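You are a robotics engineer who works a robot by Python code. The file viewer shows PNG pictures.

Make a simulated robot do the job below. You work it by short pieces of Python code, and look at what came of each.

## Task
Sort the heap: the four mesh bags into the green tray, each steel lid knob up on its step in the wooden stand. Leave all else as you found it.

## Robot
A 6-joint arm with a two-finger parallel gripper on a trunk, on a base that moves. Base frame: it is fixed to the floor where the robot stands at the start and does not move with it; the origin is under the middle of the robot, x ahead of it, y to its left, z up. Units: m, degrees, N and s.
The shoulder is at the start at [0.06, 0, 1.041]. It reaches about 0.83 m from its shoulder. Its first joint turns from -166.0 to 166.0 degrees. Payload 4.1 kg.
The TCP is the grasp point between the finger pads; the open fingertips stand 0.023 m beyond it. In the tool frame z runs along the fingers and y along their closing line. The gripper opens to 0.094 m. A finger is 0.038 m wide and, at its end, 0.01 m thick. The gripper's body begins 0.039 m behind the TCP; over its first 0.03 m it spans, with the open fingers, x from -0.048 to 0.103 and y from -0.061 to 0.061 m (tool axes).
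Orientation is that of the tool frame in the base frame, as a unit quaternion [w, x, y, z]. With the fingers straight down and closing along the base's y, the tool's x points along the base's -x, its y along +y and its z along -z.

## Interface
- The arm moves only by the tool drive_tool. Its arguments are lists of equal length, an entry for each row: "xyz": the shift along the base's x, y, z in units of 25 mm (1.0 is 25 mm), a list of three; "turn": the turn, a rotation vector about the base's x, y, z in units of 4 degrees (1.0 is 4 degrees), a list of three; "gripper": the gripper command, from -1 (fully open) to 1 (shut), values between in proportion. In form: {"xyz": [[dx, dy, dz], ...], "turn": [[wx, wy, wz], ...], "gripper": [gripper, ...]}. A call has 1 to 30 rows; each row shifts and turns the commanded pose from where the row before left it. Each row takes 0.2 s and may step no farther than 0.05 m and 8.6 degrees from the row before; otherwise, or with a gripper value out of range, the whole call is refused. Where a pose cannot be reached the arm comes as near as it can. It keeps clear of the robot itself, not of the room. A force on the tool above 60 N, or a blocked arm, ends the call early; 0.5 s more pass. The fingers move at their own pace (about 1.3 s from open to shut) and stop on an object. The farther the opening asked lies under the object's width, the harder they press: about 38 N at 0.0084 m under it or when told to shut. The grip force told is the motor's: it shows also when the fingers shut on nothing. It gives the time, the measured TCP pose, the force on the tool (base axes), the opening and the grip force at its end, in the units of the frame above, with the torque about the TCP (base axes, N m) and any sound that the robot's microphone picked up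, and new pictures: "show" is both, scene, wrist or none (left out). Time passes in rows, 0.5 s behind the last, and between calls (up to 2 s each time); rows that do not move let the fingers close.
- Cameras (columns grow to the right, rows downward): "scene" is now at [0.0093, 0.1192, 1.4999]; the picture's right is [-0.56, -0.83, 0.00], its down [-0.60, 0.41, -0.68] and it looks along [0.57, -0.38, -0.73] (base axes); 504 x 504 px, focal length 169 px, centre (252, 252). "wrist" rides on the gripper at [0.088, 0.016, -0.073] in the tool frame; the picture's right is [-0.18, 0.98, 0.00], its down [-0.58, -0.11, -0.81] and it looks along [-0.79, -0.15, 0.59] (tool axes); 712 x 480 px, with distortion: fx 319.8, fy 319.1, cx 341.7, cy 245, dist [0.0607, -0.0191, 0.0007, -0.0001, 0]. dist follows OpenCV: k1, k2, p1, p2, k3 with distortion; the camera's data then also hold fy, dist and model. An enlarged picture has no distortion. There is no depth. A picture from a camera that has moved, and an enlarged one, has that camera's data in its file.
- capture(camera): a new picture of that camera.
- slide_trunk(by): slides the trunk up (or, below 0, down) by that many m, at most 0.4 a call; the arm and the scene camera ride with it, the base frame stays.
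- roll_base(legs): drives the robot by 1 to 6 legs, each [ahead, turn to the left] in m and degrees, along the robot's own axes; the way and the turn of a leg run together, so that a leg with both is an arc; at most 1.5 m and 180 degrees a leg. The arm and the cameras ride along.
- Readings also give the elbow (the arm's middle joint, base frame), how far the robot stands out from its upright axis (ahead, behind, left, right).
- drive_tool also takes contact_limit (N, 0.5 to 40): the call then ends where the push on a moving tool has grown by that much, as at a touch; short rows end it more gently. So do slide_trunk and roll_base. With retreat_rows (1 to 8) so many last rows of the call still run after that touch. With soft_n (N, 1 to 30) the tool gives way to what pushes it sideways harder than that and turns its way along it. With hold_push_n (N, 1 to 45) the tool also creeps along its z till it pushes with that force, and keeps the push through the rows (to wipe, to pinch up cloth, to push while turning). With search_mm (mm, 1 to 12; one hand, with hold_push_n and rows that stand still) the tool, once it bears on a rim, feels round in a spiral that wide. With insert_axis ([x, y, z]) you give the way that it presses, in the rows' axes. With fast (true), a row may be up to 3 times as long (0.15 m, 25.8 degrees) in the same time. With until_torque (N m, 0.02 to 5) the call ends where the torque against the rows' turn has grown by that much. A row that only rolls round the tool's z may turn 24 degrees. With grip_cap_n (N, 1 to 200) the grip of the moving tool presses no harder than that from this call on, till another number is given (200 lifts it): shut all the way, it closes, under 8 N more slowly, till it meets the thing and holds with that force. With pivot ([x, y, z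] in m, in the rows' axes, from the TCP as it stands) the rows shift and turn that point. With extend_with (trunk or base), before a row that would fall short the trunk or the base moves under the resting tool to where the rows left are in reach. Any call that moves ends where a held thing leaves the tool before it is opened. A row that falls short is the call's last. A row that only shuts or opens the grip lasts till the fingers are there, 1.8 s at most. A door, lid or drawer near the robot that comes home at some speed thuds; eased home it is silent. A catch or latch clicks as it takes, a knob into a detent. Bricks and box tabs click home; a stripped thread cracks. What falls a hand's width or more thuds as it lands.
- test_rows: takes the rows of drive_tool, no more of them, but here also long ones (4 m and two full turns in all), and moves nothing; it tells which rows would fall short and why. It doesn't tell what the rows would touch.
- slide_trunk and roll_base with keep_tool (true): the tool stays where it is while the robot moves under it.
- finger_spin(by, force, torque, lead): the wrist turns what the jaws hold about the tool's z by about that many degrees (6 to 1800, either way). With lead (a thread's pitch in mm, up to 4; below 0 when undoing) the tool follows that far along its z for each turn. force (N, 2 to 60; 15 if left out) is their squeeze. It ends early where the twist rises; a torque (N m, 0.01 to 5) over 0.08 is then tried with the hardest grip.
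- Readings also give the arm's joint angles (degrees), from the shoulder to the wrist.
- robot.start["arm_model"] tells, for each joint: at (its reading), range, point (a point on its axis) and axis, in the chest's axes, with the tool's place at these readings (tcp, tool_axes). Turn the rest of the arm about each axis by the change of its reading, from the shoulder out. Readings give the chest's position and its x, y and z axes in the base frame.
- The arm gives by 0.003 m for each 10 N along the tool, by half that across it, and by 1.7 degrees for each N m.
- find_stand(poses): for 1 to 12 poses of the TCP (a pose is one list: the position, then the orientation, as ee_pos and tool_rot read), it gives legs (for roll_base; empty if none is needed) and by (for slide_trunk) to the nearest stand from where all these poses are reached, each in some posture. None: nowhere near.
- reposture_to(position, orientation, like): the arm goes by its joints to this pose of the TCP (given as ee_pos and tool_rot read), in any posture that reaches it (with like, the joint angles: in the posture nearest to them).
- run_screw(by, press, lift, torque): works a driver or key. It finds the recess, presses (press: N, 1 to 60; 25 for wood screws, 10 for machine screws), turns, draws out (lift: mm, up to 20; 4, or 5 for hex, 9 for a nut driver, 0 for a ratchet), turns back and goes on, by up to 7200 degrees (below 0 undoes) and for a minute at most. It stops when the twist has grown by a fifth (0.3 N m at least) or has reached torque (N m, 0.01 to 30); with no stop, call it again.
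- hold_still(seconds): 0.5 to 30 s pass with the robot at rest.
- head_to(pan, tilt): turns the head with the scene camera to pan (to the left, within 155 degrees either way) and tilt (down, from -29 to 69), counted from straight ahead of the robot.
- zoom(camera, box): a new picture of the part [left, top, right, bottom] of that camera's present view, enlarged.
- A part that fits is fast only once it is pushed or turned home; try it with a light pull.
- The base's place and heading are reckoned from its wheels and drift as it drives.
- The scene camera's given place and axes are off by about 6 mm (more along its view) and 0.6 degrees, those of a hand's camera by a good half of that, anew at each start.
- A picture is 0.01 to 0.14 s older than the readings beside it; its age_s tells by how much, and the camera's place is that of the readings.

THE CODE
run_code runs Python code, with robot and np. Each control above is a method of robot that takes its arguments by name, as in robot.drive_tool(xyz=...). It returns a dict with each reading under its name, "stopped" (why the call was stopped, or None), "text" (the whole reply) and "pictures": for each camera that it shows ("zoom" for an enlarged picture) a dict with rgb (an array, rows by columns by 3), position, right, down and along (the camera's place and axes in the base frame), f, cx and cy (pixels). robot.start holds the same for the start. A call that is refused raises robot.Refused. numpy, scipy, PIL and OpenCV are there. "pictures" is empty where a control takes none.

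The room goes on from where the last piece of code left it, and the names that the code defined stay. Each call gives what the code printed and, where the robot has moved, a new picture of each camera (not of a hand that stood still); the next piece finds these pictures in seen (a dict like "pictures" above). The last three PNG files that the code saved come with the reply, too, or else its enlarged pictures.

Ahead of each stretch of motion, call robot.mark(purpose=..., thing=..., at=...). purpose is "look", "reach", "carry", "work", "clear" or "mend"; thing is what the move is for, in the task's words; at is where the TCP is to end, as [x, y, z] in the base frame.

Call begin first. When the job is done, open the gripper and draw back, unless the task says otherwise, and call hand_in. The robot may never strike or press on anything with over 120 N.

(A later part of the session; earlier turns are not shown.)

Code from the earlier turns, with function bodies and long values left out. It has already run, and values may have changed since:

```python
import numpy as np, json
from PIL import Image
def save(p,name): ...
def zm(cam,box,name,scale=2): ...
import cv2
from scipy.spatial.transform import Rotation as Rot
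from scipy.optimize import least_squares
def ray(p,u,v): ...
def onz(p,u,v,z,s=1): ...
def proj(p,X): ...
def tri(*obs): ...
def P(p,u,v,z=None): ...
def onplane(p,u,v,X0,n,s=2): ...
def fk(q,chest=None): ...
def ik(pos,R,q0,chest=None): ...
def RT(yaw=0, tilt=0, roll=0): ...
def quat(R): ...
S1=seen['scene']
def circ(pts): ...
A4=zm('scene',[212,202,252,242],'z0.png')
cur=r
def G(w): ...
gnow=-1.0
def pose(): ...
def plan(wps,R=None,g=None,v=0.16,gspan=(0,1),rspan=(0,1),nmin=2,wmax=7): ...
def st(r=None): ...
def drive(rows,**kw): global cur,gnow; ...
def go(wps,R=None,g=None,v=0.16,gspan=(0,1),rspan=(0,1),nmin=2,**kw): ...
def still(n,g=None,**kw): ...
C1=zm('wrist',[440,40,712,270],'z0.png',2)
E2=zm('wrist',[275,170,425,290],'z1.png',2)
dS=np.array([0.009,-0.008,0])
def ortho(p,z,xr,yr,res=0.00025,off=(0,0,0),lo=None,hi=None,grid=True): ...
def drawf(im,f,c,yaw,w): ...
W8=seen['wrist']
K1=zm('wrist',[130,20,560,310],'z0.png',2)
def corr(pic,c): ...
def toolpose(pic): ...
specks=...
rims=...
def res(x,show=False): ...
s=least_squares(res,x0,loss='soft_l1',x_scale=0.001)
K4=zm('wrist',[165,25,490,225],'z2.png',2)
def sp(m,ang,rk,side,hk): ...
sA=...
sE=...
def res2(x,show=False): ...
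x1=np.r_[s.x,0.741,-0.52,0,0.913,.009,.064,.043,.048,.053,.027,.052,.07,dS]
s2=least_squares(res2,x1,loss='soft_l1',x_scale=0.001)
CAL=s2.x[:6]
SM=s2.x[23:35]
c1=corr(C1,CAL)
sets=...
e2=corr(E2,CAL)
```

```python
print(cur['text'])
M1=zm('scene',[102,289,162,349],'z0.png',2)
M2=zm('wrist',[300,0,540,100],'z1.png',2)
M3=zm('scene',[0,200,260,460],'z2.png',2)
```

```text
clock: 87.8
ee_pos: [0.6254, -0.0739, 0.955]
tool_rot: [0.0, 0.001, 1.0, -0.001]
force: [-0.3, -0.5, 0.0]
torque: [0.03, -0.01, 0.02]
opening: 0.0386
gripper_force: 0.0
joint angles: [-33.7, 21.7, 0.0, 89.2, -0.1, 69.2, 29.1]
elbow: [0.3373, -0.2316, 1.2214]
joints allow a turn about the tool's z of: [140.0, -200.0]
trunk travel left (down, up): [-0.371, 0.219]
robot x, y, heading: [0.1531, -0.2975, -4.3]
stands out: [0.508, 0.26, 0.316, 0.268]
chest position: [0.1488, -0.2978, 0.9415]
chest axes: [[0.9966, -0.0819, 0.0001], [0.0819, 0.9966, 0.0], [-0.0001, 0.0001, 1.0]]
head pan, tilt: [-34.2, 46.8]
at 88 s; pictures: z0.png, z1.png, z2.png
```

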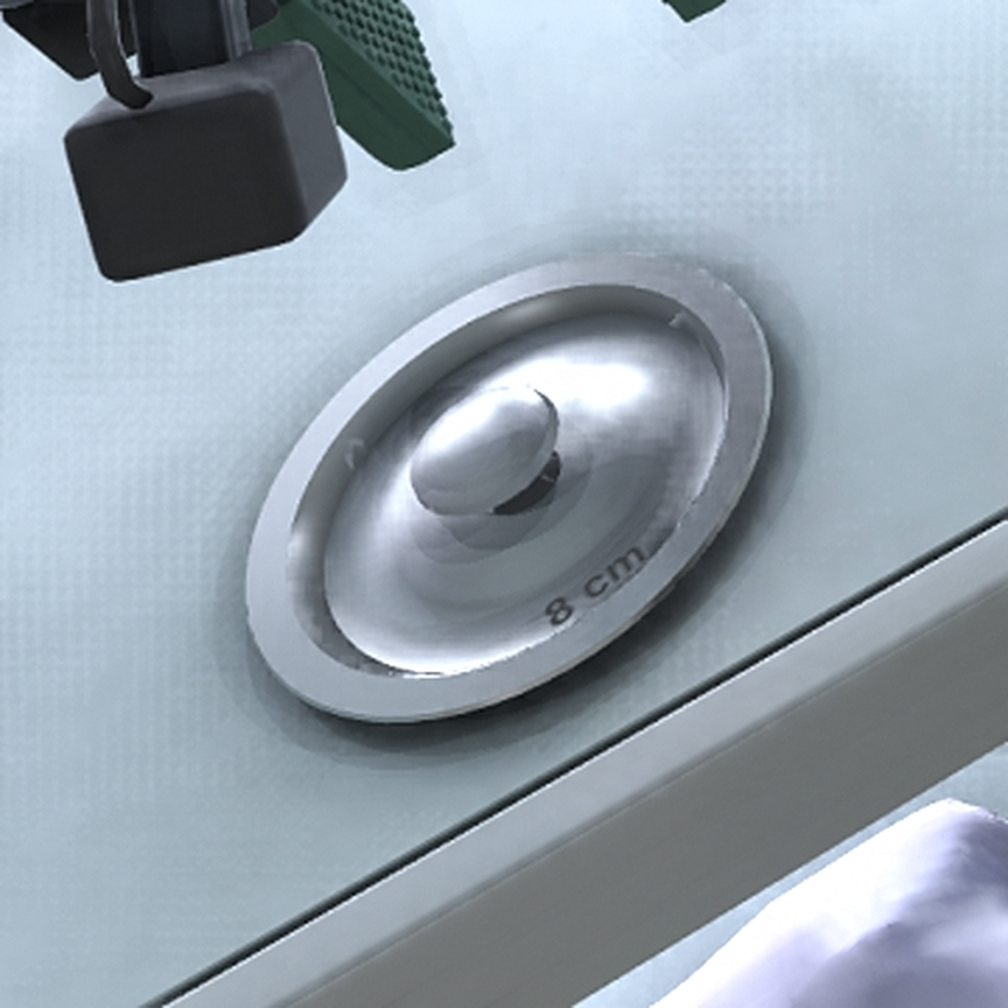

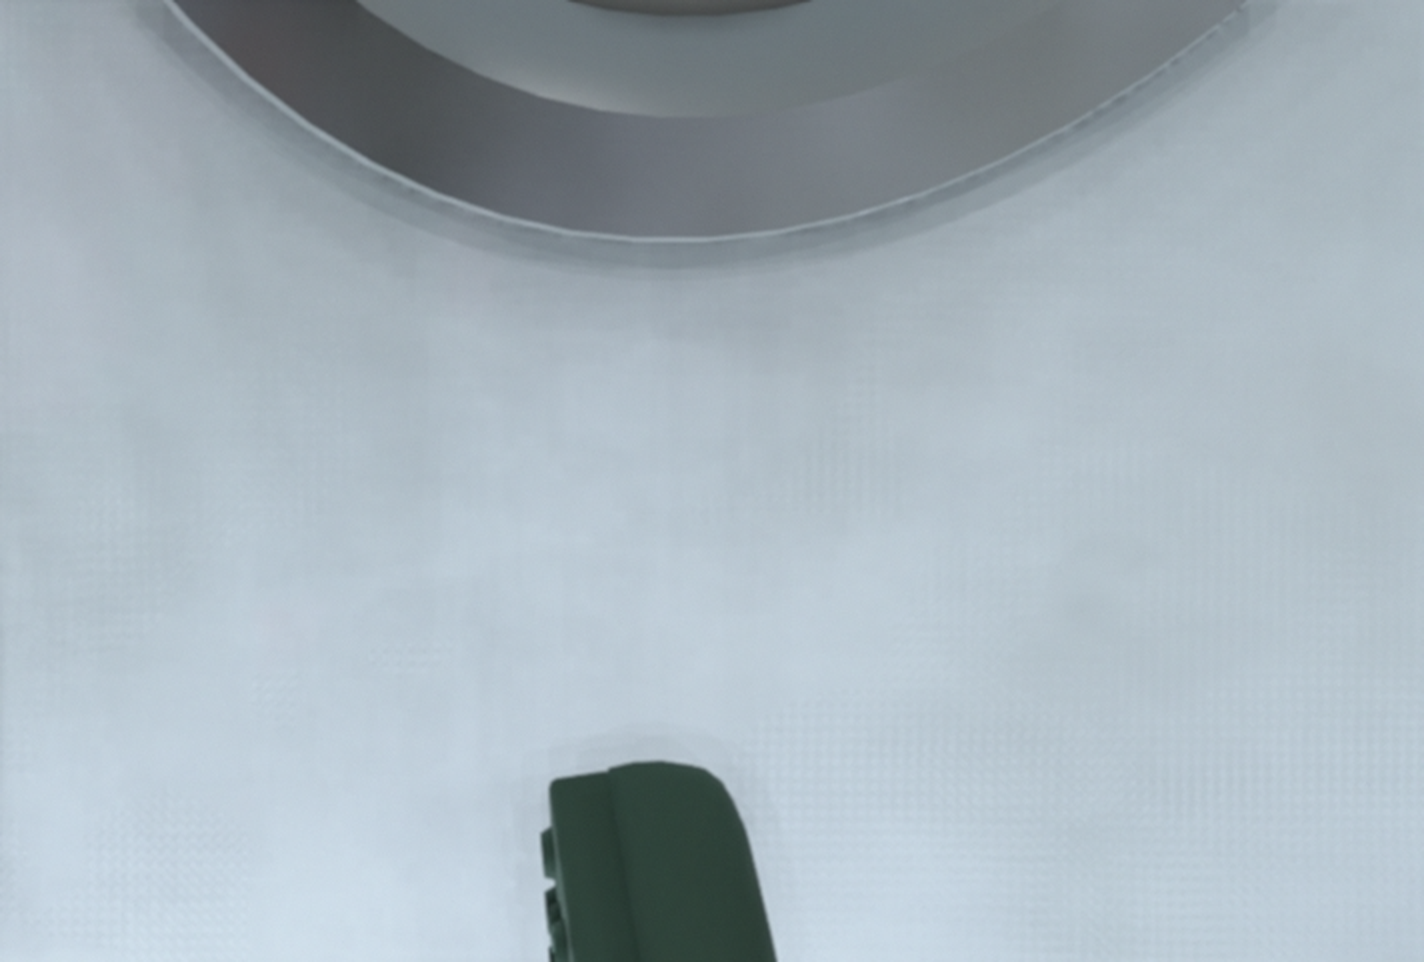

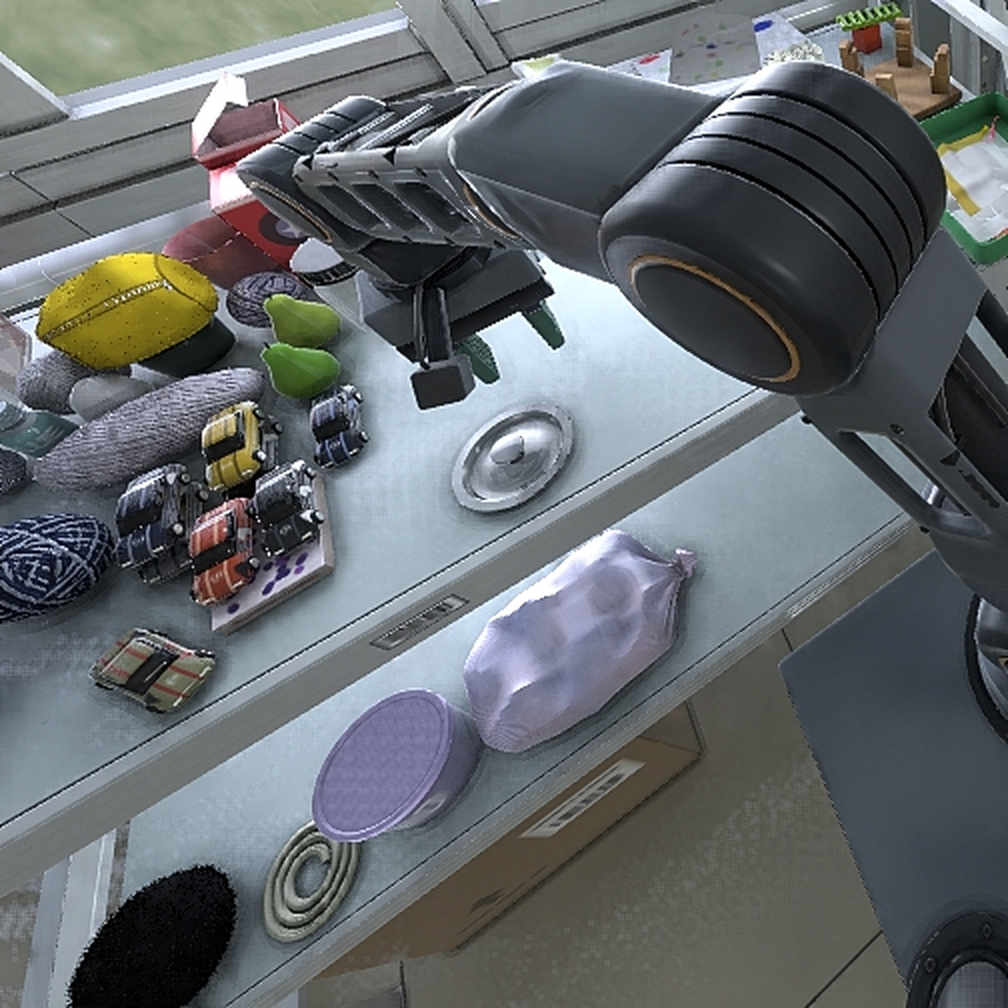

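```python
cs,rs=circ([P(M1,*q,0.908) for q in [(246,600),(330,400),(480,288),(630,253),(771,385),(680,570),(540,675),(390,720)]]);print(cs,rs,cs+[0.011,-0.0065])
m2=corr(M2,CAL);pts=np.array([P(m2,*q,0.908) for q in [(172,0),(300,120),(480,212),(670,240),(900,200),(1100,110),(1245,5)]])
print(circ(pts),least_squares(lambda c:np.linalg.norm(pts[:,:2]-c,axis=1)-0.0405,cs).x)
c8=least_squares(lambda c:np.linalg.norm(pts[:,:2]-c,axis=1)-0.0405,cs).x
robot.mark(purpose='reach',thing='8 cm steel lid',at=[c8[0],c8[1],0.934])
go([[0.585,-0.066,0.962],[c8[0],c8[1],0.953]],RT(0),v=0.12)
L1=zm('wrist',[150,40,530,296],'z0.png',2)
```

```text
[ 0.5437 -0.0342] 0.04071270336425479 [ 0.5547 -0.0407]
(array([ 0.5489, -0.0359]), np.float64(0.04072106871706426)) [ 0.5491 -0.0359]
{'stopped': None, 'clock': 89.2, 'ee_pos': [0.5496, -0.0368, 0.9522], 'tool_rot': [-0.002, -0.003, 1.0, 0.001], 'force': [-0.5, -0.6, 0.1], 'torque': [0.02, 0.01, 0.0], 'opening': 0.0386, 'gripper_force': 0.0, 'joint angles': [-42.7, 14.1, 0.0, 100.0, 0.3, 66.0, 37.5], 'elbow': [0.2967, -0.2333, 1.235]}
at 89 s; pictures: scene, wrist, z0.png
```

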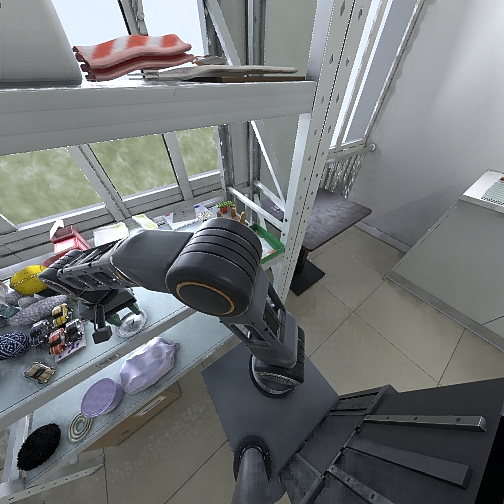

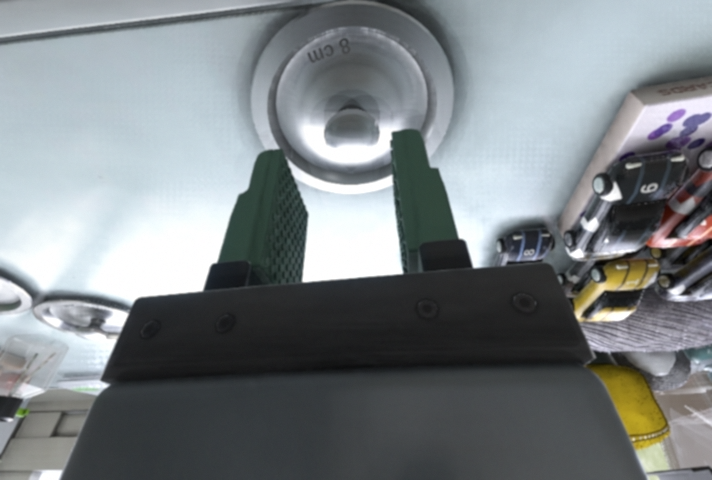

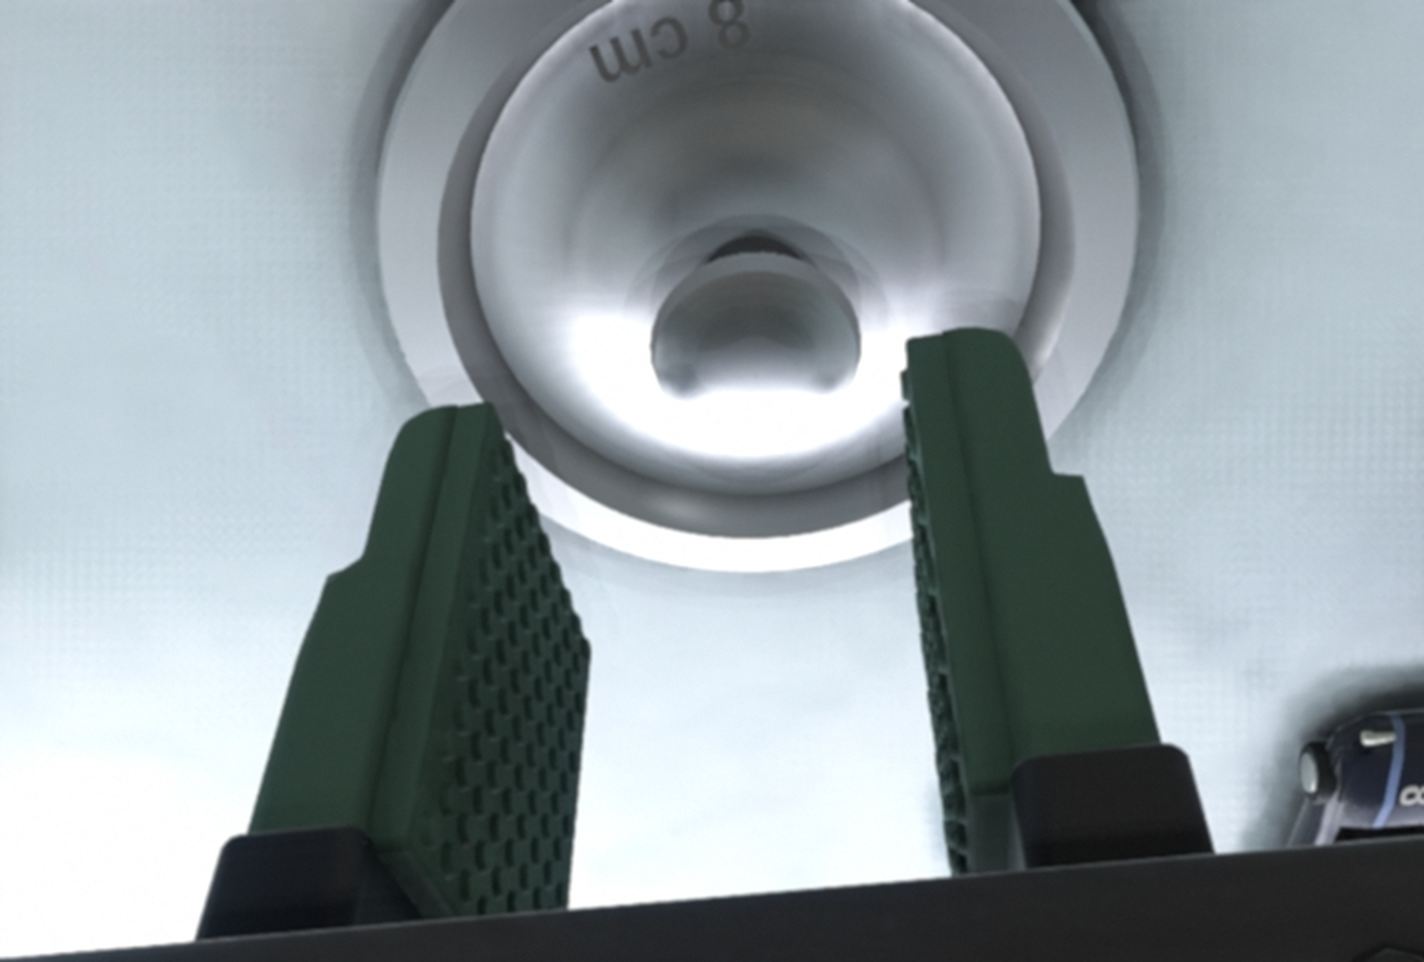

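```python
l1=corr(L1,CAL)
c8,r8=circ([P(l1,*q,0.908) for q in [(452,2),(378,200),(420,400),(560,527),(745,572),(900,543),(1085,385),(1140,200),(1072,2)]]);print(c8,r8)
for z in (0.917,0.919,0.921): print(z,P(l1,653,350,z),P(l1,860,340,z),P(l1,756,271,z),P(l1,756,252,z-0.0026))
```

```text
[ 0.5387 -0.0316] 0.04129759012721125
0.917 [ 0.5369 -0.0421  0.917 ] [ 0.5394 -0.0203  0.917 ] [ 0.5298 -0.0299  0.917 ] [ 0.5292 -0.0298  0.9144]
0.919 [ 0.5356 -0.0418  0.919 ] [ 0.5381 -0.0203  0.919 ] [ 0.5286 -0.0298  0.919 ] [ 0.5281 -0.0297  0.9164]
0.921 [ 0.5343 -0.0414  0.921 ] [ 0.5367 -0.0203  0.921 ] [ 0.5274 -0.0296  0.921 ] [ 0.5269 -0.0295  0.9184]
at 89 s; pictures: none, as the robot has not moved
```

```python
r_=robot.capture(camera='wrist');print(r_['clock'] if 'clock' in r_ else r_['text'])
L1b=zm('wrist',[150,40,530,296],'z0.png',2)
a=cv2.cvtColor(L1['rgb'],cv2.COLOR_RGB2GRAY).astype(np.float32)[0:200,180:450];b=cv2.cvtColor(L1b['rgb'],cv2.COLOR_RGB2GRAY).astype(np.float32)[0:200,180:450]
print(cv2.phaseCorrelate(a,b),np.abs(a-b).mean(),L1b['position'],L1['position'])
M1b=zm('scene',[102,289,162,349],'z1.png',2)
```

```text
taken
((-0.013911014818177136, 0.008527493853179635), 0.9445382967348452) 11.423408 [ 0.4625 -0.0218  1.0256] [ 0.4625 -0.0218  1.0256]
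at 89 s; pictures: z0.png, z1.png
```

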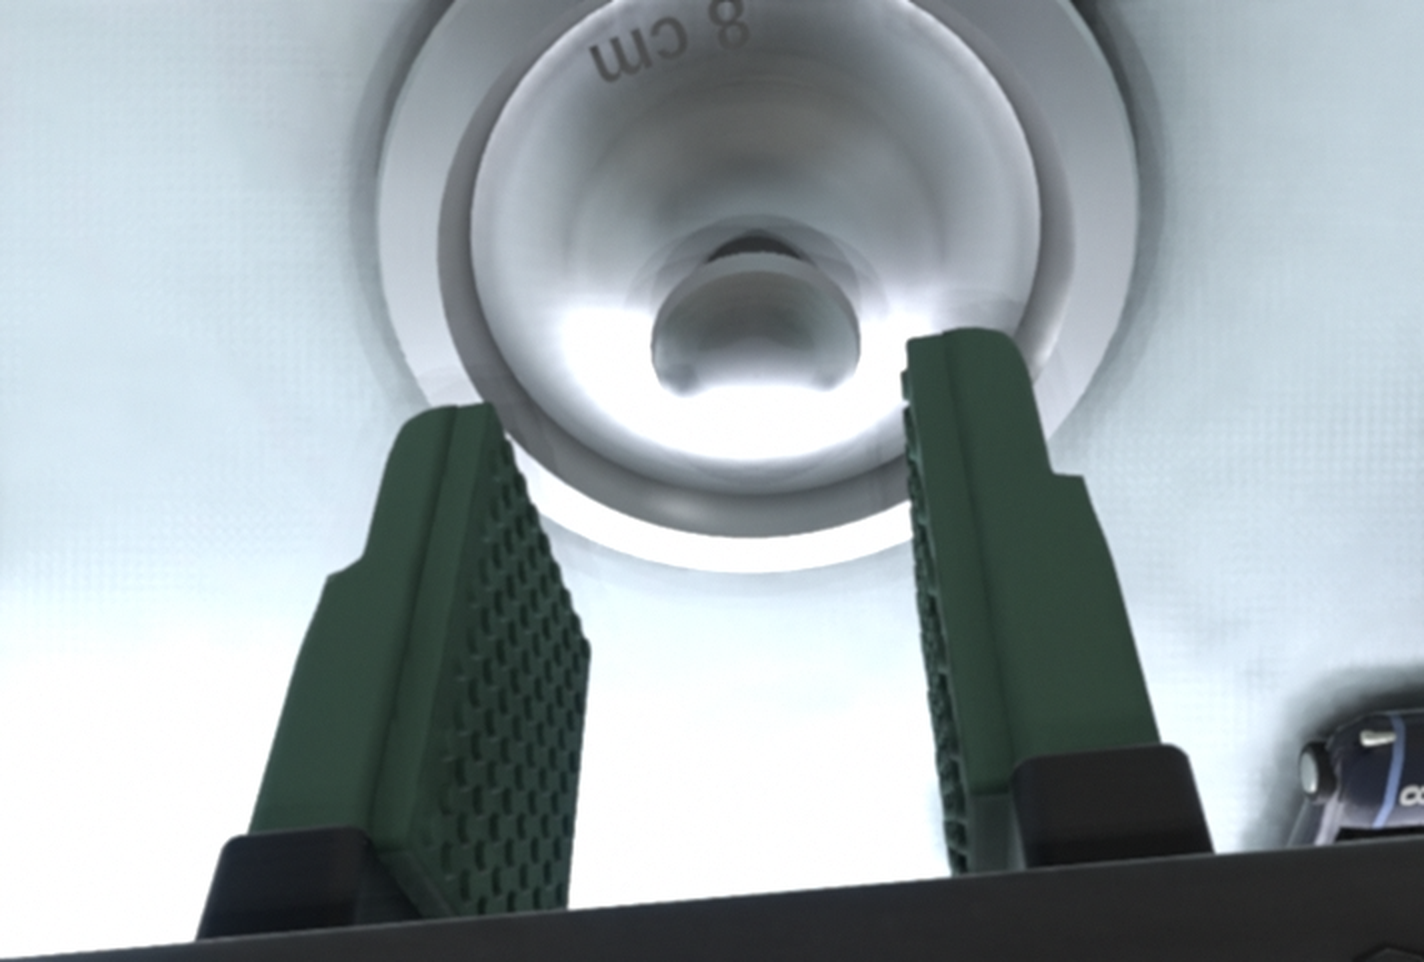

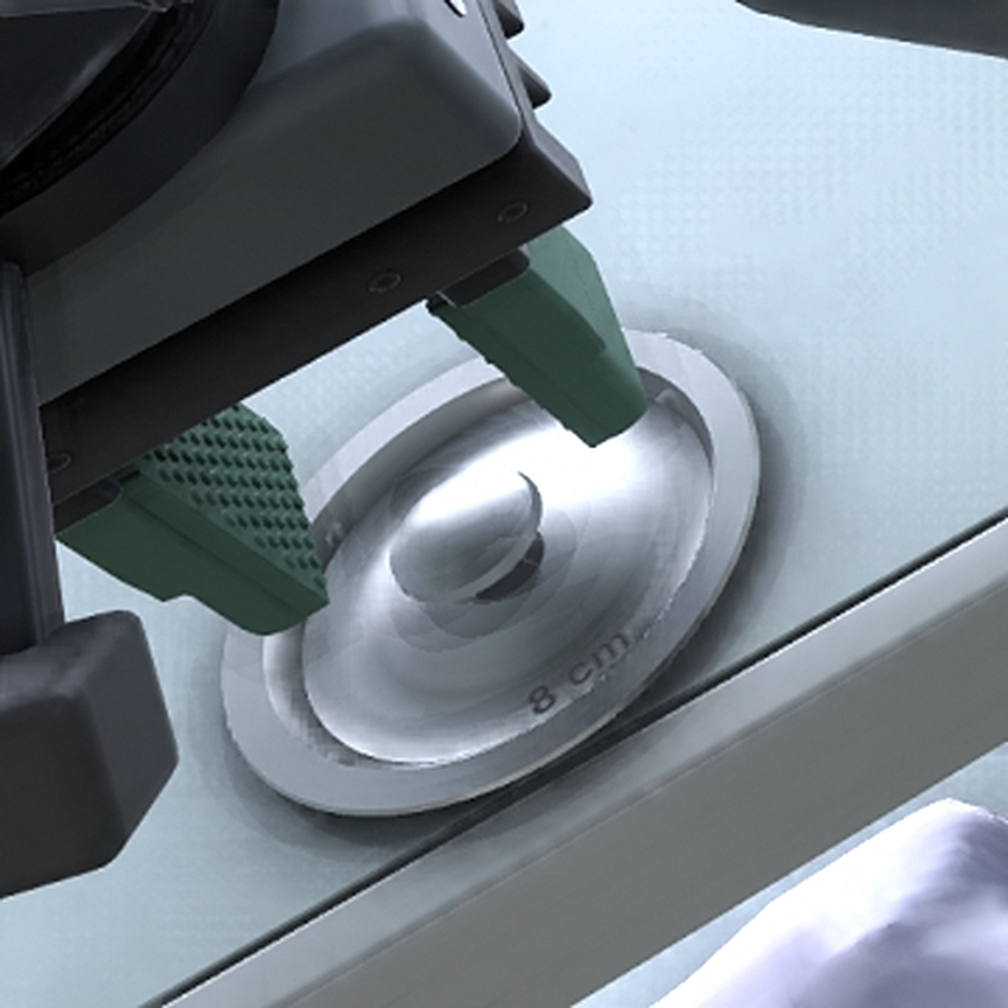

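```python
go([[0.541,-0.033,0.947],[0.5385,-0.0316,0.9345]],RT(0),G(0.034),v=0.05,contact_limit=4)
N0=zm('wrist',[150,40,530,296],'z0.png',2)
n0=corr(N0,CAL);p,R=pose()
im=np.array(Image.open('z0.png'));th=np.linspace(0,2*np.pi,60)
for u,v in proj(n0,np.c_[c8[0]+0.0413*np.cos(th),c8[1]+0.0413*np.sin(th),0*th+0.908])*2: cv2.circle(im,(int(u),int(v)),2,(255,0,0),-1)
Image.fromarray(im).save('z0.png')
```

```text
{'stopped': None, 'clock': 91.0, 'ee_pos': [0.5401, -0.0307, 0.9375], 'tool_rot': [0.002, 0.002, 1.0, -0.002], 'force': [0.8, -0.1, 0.1], 'torque': [0.04, -0.02, -0.03], 'opening': 0.0388, 'gripper_force': 0.1, 'joint angles': [-44.2, 14.4, 0.0, 102.8, -0.3, 62.8, 39.9], 'elbow': [0.2953, -0.2309, 1.2351]}
at 91 s; pictures: scene, wrist, z0.png
```

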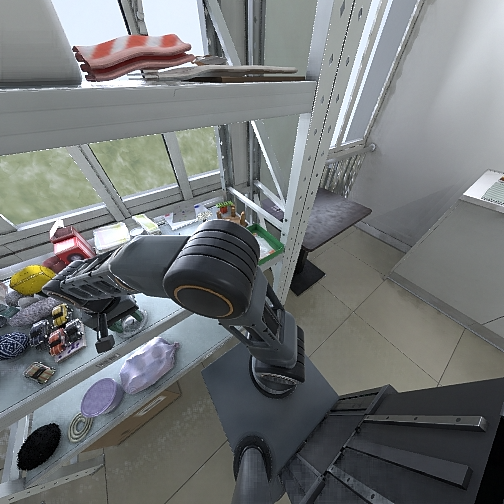

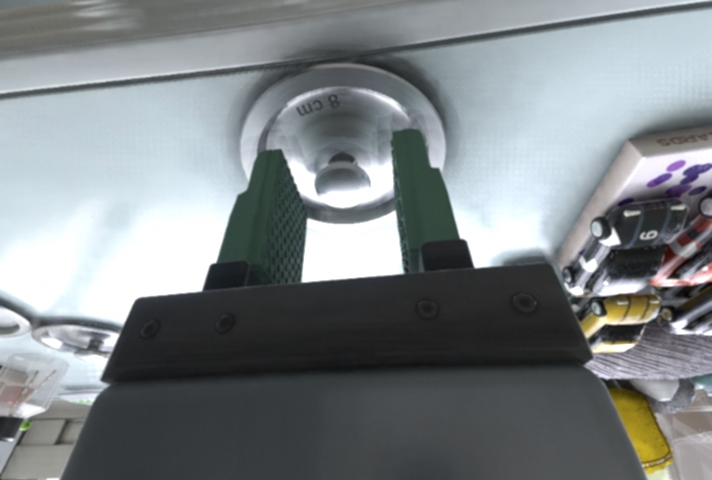

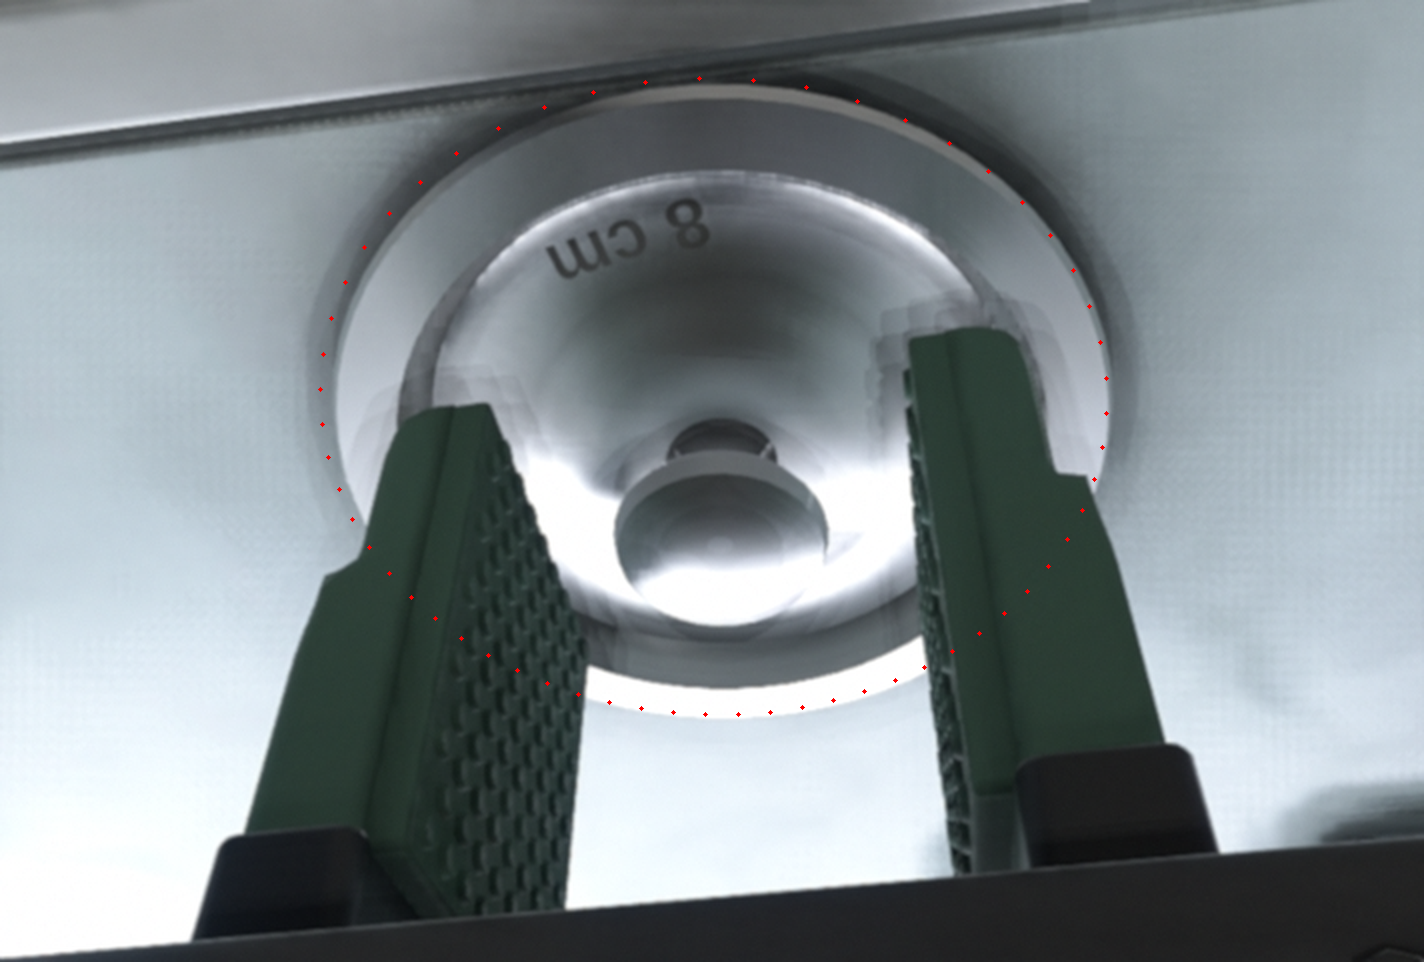

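```python
drive(dict(xyz=[[0,0,-0.07],[0,0,-0.06],[0,0,0],[0,0,0],[0,0,0]],turn=[[0,0,0]]*5,gripper=[gnow,gnow,1,1,1]),grip_cap_n=25)
N1=zm('wrist',[150,40,530,296],'z0.png',2)
```

```text
{'stopped': None, 'clock': 92.9, 'ee_pos': [0.5382, -0.0325, 0.9313], 'tool_rot': [0.002, 0.002, 1.0, -0.002], 'force': [-0.1, 1.4, -0.7], 'torque': [0.0, 0.02, -0.01], 'opening': 0.0215, 'gripper_force': 21.3, 'joint angles': [-44.3, 14.4, 0.0, 103.4, -0.3, 62.2, 40.0], 'elbow': [0.2953, -0.2309, 1.2351]}
at 93 s; pictures: scene, wrist, z0.png
```

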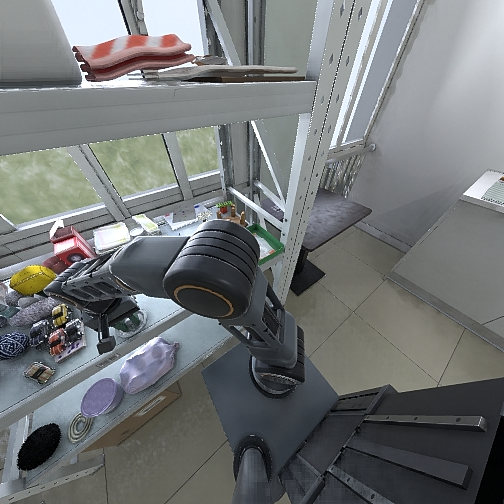

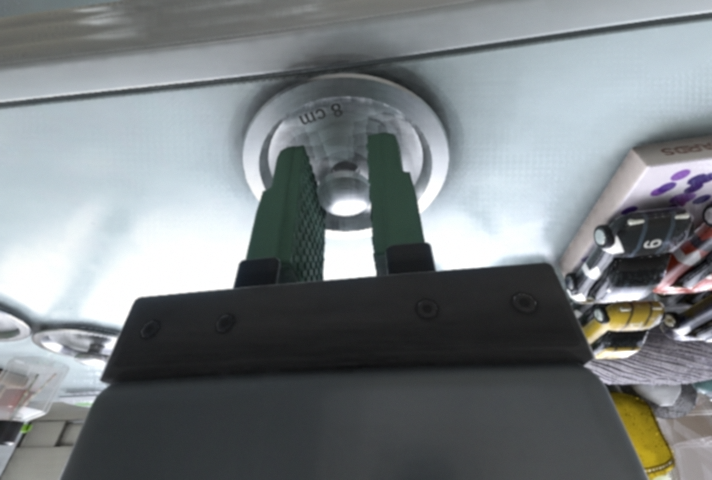

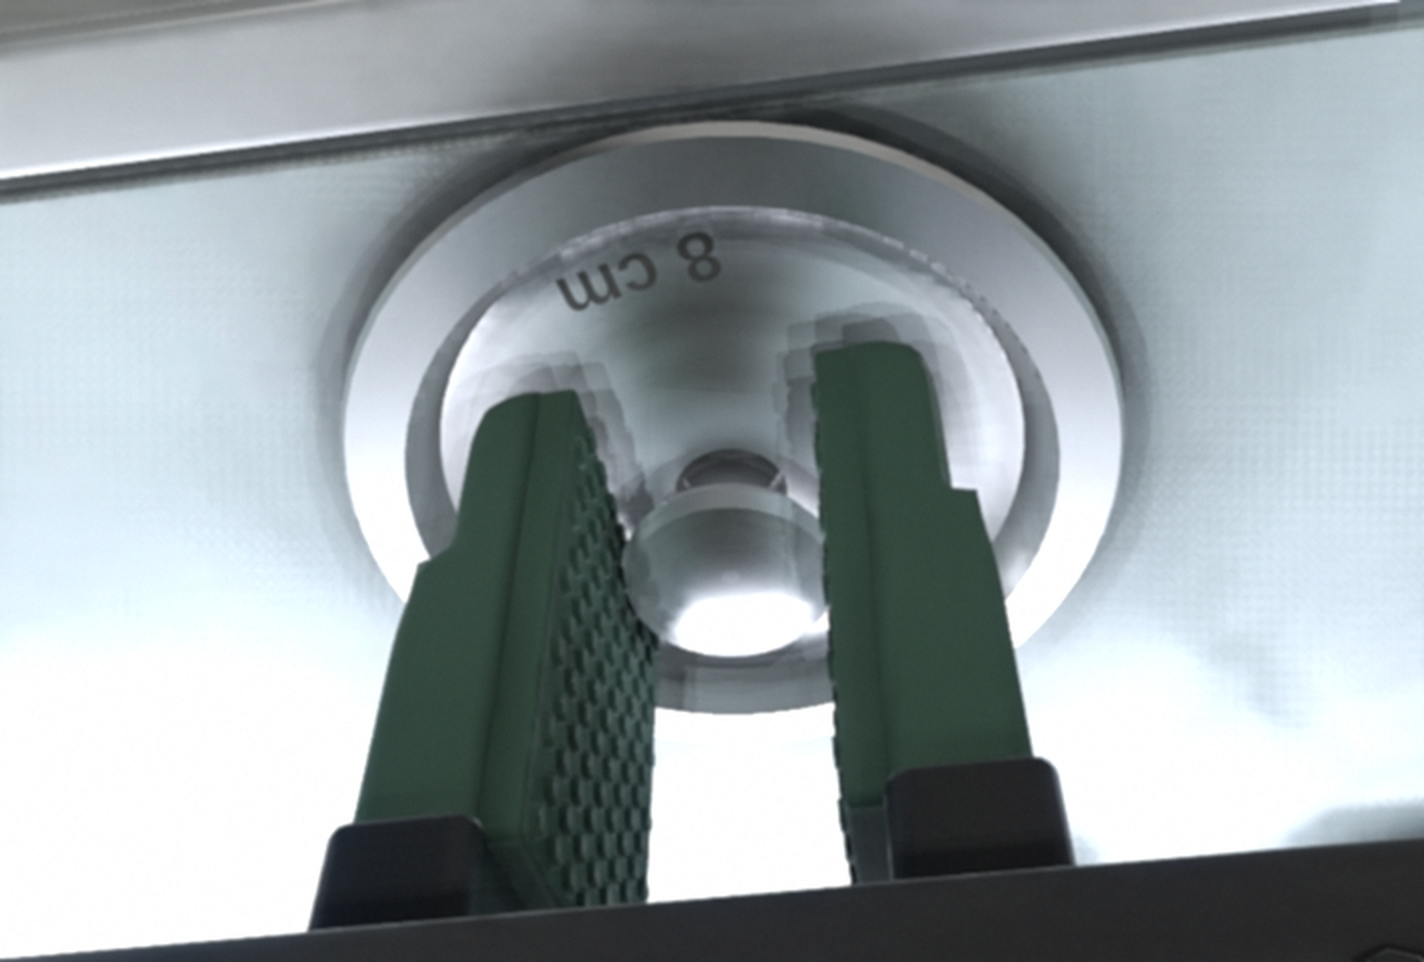

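```python
def plane(p,a,b,s=1,off=0):
    o,d1=ray(p,a[0]/s,a[1]/s);_,d2=ray(p,b[0]/s,b[1]/s);n=np.cross(d1,d2);n/=np.linalg.norm(n);return n,n@(o+off)
def line(pl1,pl2,xs):
    return [np.linalg.solve(np.array([pl1[0],pl2[0],[1,0,0]]),[pl1[1],pl2[1],x]) for x in xs]
Image.fromarray(W8['rgb'][180:480,0:300]).resize((900,900),Image.LANCZOS).save('z0.png')
Image.fromarray(S1['rgb'][100:260,200:360]).resize((960,960),Image.LANCZOS).save('z1.png')
```

```text
at 93 s; pictures: z0.png, z1.png
```

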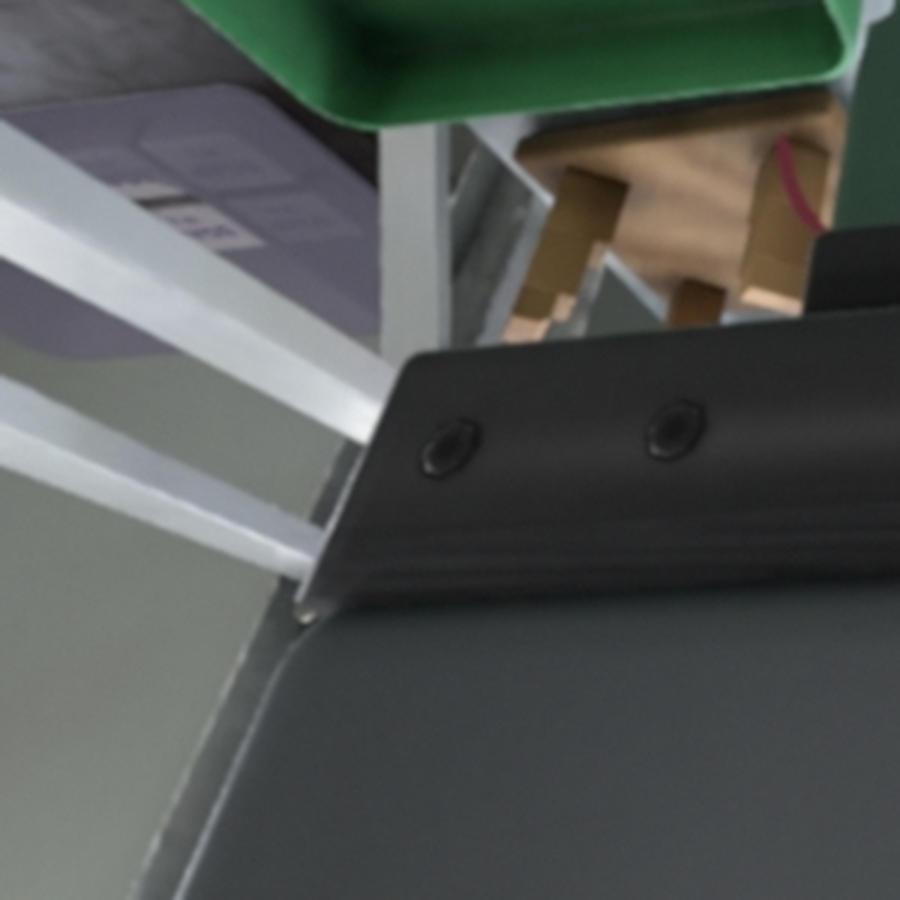

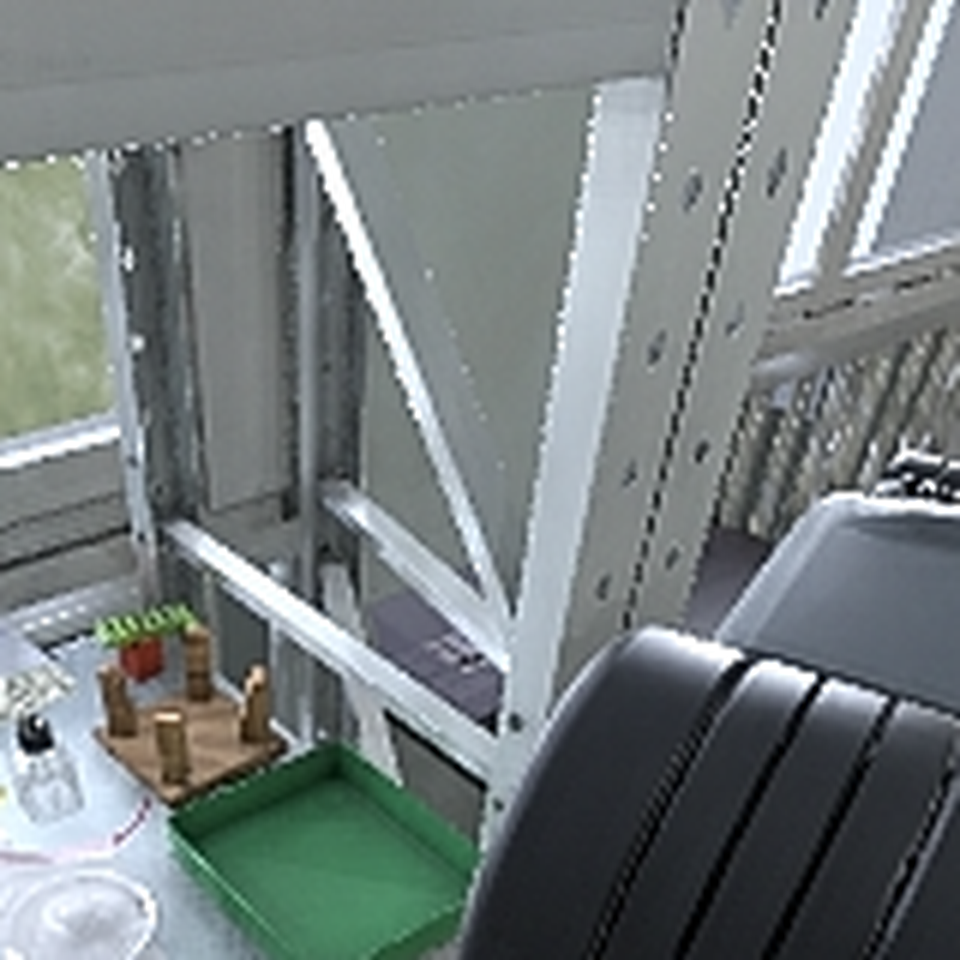

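```python
robot.mark(purpose='carry',thing='8 cm steel lid',at=[0.741,-0.5255,0.945])
go([[0.542,-0.04,0.975],[0.59,-0.27,1.025],[0.645,-0.48,1.035],[0.705,-0.523,1.03],[0.741,-0.5255,1.018]],RT(0),v=0.19)
O1=zm('wrist',[130,0,560,290],'z0.png',2)
O2=zm('scene',[200,185,270,255],'z1.png',2)
```

```text
{'stopped': None, 'clock': 97.6, 'ee_pos': [0.7423, -0.5248, 1.0171], 'tool_rot': [-0.002, 0.0, 1.0, 0.001], 'force': [0.0, -0.6, -0.3], 'torque': [0.0, 0.02, 0.01], 'opening': 0.0215, 'gripper_force': 21.2, 'joint angles': [17.8, 44.0, 0.0, 42.9, 0.1, 93.3, -22.4], 'elbow': [0.4339, -0.3967, 1.1402]}
at 98 s; pictures: scene, wrist, z0.png, z1.png
```

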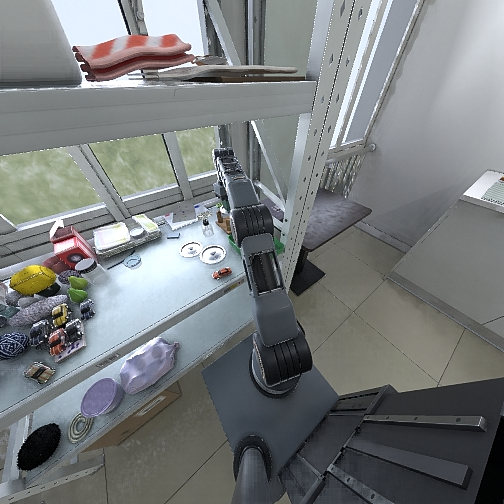

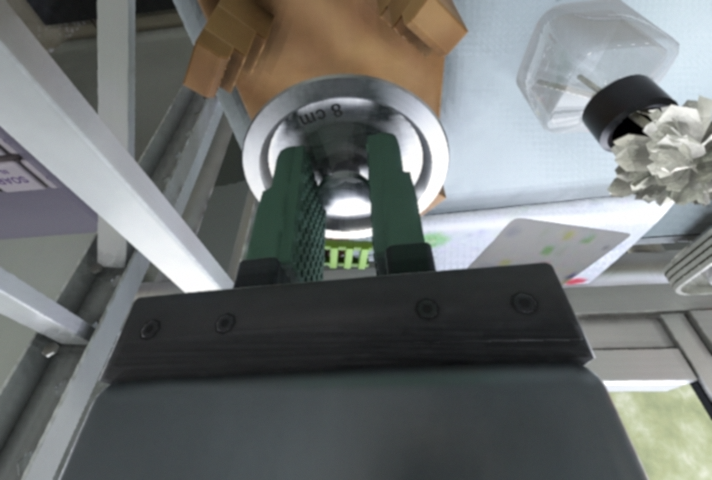

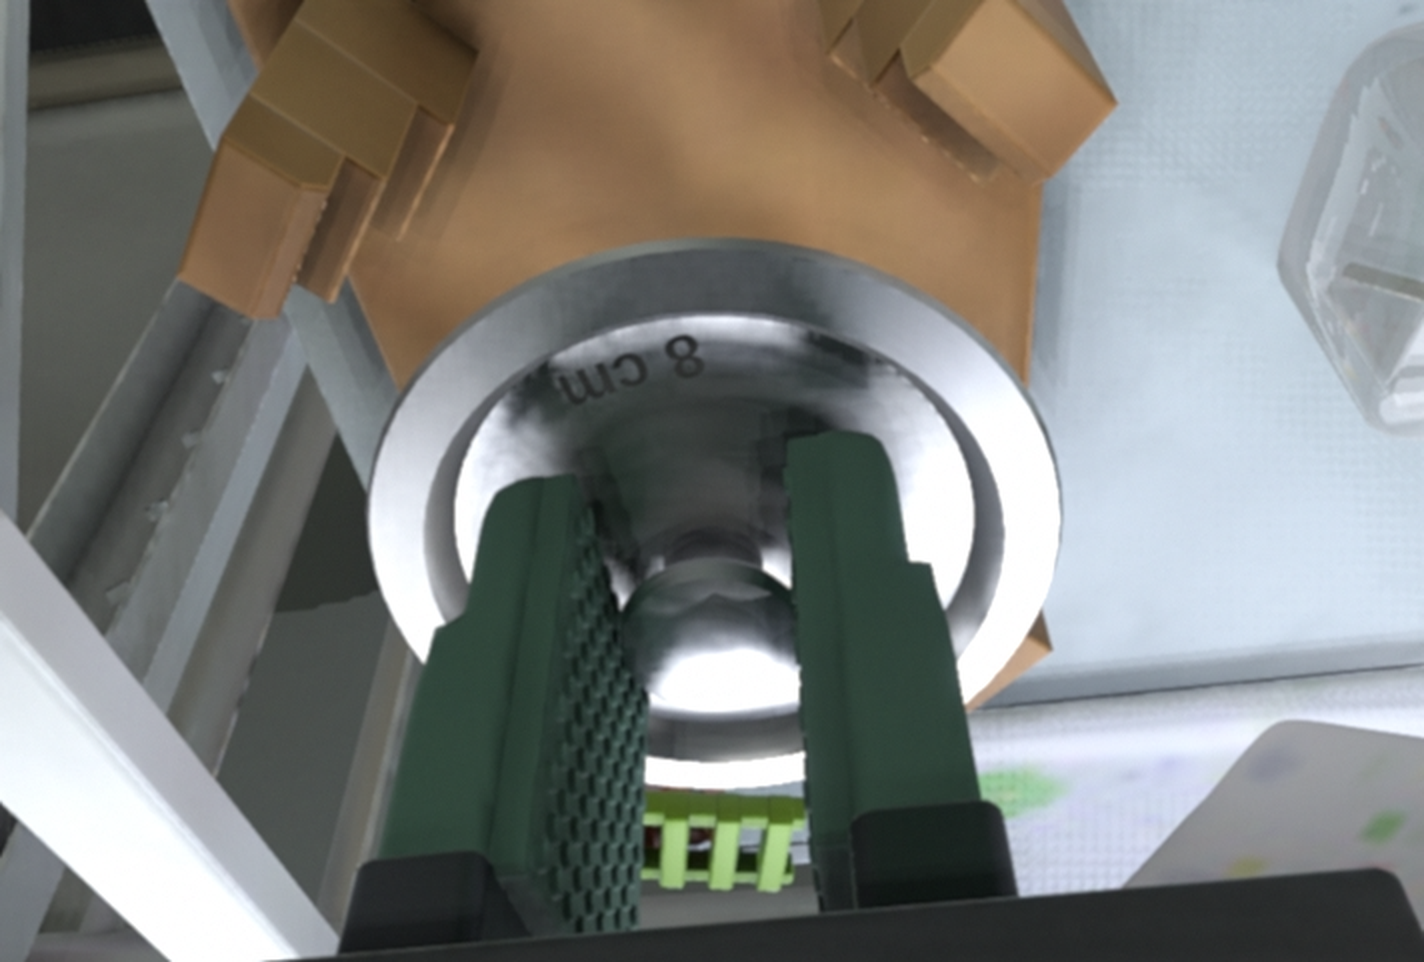

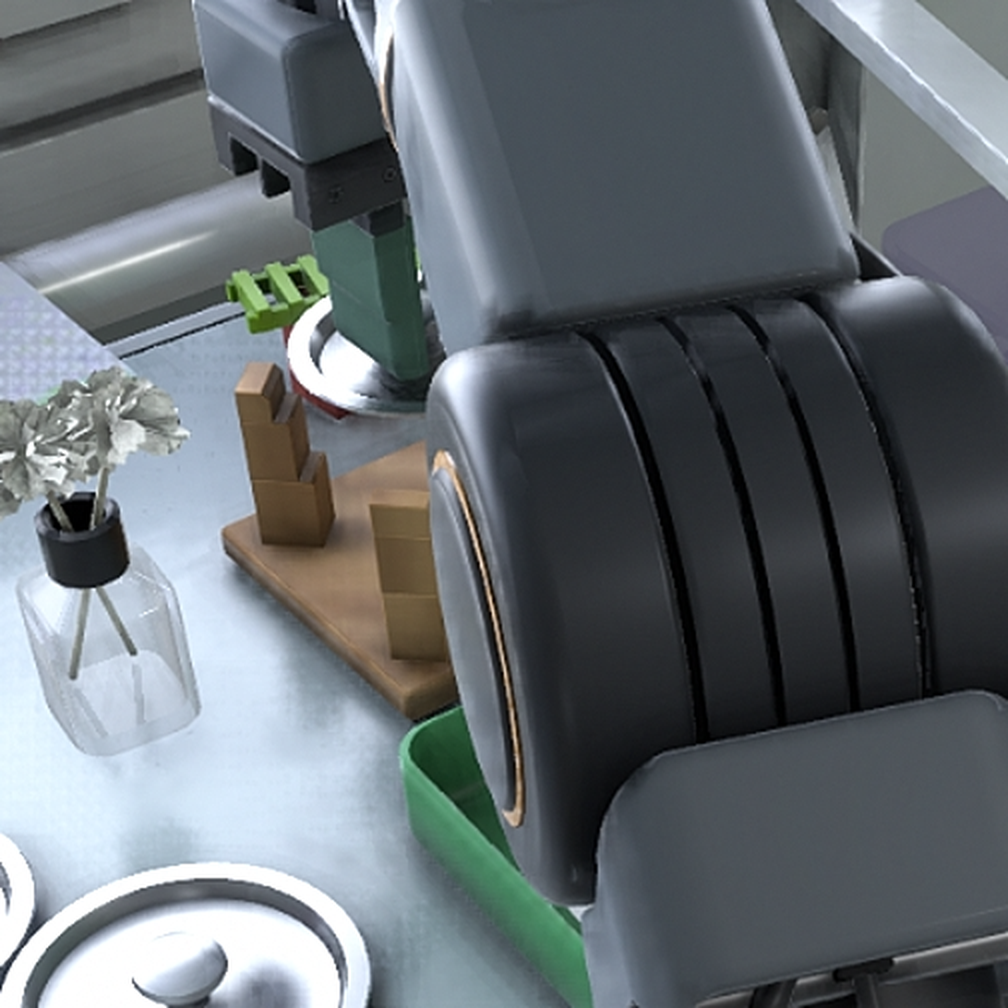

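```python
sO=[(225,'r1',-1,0,478,51),(225,'r1',-1,1,452,122),(225,'r1',1,1,403,238),(225,'r2',-1,1,415,102),(225,'r2',-1,2,384,180),(225,'r2',1,2,331,302),(225,'r3',-1,2,344,157),(225,'o',-1,2,250,93),(225,'o',-1,3,222,140),(225,'o',1,3,178,278),(135,'o',-1,3,1117,103),(135,'r1',1,1,831,55),(135,'r2',1,2,874,88),(135,'r2',-1,2,984,182),(45,'o',1,3,1053,650)]
def shift(pic,d):
    q=dict(pic);q['position']=np.array(pic['position'])+d[:3];Rn=Rot.from_rotvec(d[3:]).as_matrix()
    for k in('right','down','along'):q[k]=Rn@np.array(pic[k])
    return q
def res3(x,show=False):
    m=x[:12];ds=x[12:15];de=x[15:21]
    a=np.array([proj(A4,sp(m,*q[:4])-ds)[0]*2-q[4:] for q in sA]);b=np.array([proj(shift(corr(E2,CAL),de),sp(m,*q[:4]))[0]*2-q[4:] for q in sE]);c=np.array([proj(corr(O1,CAL),sp(m,*q[:4]))[0]*2-q[4:] for q in sO])
    if show: print(a.std(),b.std(),c.round(0).tolist())
    return np.r_[a.ravel()/2,b.ravel()/3,c.ravel()/2,(ds-dS)/0.006,(m[3]-0.913)/0.0015,de[:3]/0.0015,de[3:]/0.003]
s3=least_squares(res3,np.r_[SM,dS,np.zeros(6)],loss='soft_l1',x_scale=0.001);res3(s3.x,True);print(s3.x);SM=s3.x[:12]
def lidfit(pic,pts,rad,z0):
    f=lambda x:[np.linalg.norm(P(pic,*q,x[2])[:2]-x[:2])-rad for q in pts];s=least_squares(f,np.r_[toolpose(pic)[0][:2],z0],x_scale=0.001);return s.x,(s.fun*1000).round(1)
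pO=[(715,251),(540,290),(420,380),(371,520),(400,625),(890,288),(1010,385),(1058,520),(1020,650),(720,789),(650,784),(795,784)]
for rad in(0.04,0.0405,0.041):print(lidfit(corr(O1,CAL),pO,rad,0.993))
print(toolpose(O1))
```

```text
2.278188161813424 1.1970403896695718 [[-1.0, 1.0], [-0.0, 5.0], [-3.0, 2.0], [0.0, 0.0], [0.0, 1.0], [1.0, 1.0], [0.0, -1.0], [-0.0, 3.0], [-0.0, 1.0], [2.0, 1.0], [0.0, -6.0], [-3.0, -6.0], [-3.0, -6.0], [2.0, -1.0], [4.0, -2.0]]
[ 0.7433 -0.5266 -0.0165  0.9148  0.0087  0.0632  0.0429  0.048   0.0527
  0.0254  0.0475  0.0587  0.0014 -0.0085  0.0086 -0.0002 -0.0014 -0.0016
 -0.0011  0.0007  0.0055]
(array([ 0.7416, -0.5227,  0.9948]), array([-0.1, -0. ,  0.3,  0.2, -0.1, -0.1, -0.3, -0.1,  0.5, -0.3, -0.4,
        0.4]))
(array([ 0.7426, -0.5229,  0.9935]), array([-0.1, -0. ,  0.3,  0.2, -0.1, -0.1, -0.3, -0.1,  0.5, -0.3, -0.4,
        0.4]))
(array([ 0.7437, -0.5231,  0.9923]), array([-0.1, -0. ,  0.3,  0.2, -0.1, -0.1, -0.3, -0.1,  0.6, -0.3, -0.4,
        0.4]))
(array([ 0.7424, -0.5234,  1.0172]), array([[-1.    ,  0.0018, -0.0031],
       [ 0.002 ,  0.9998,  0.0023],
       [ 0.003 ,  0.0023, -1.    ]]))
at 98 s; pictures: none, as the robot has not moved
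```

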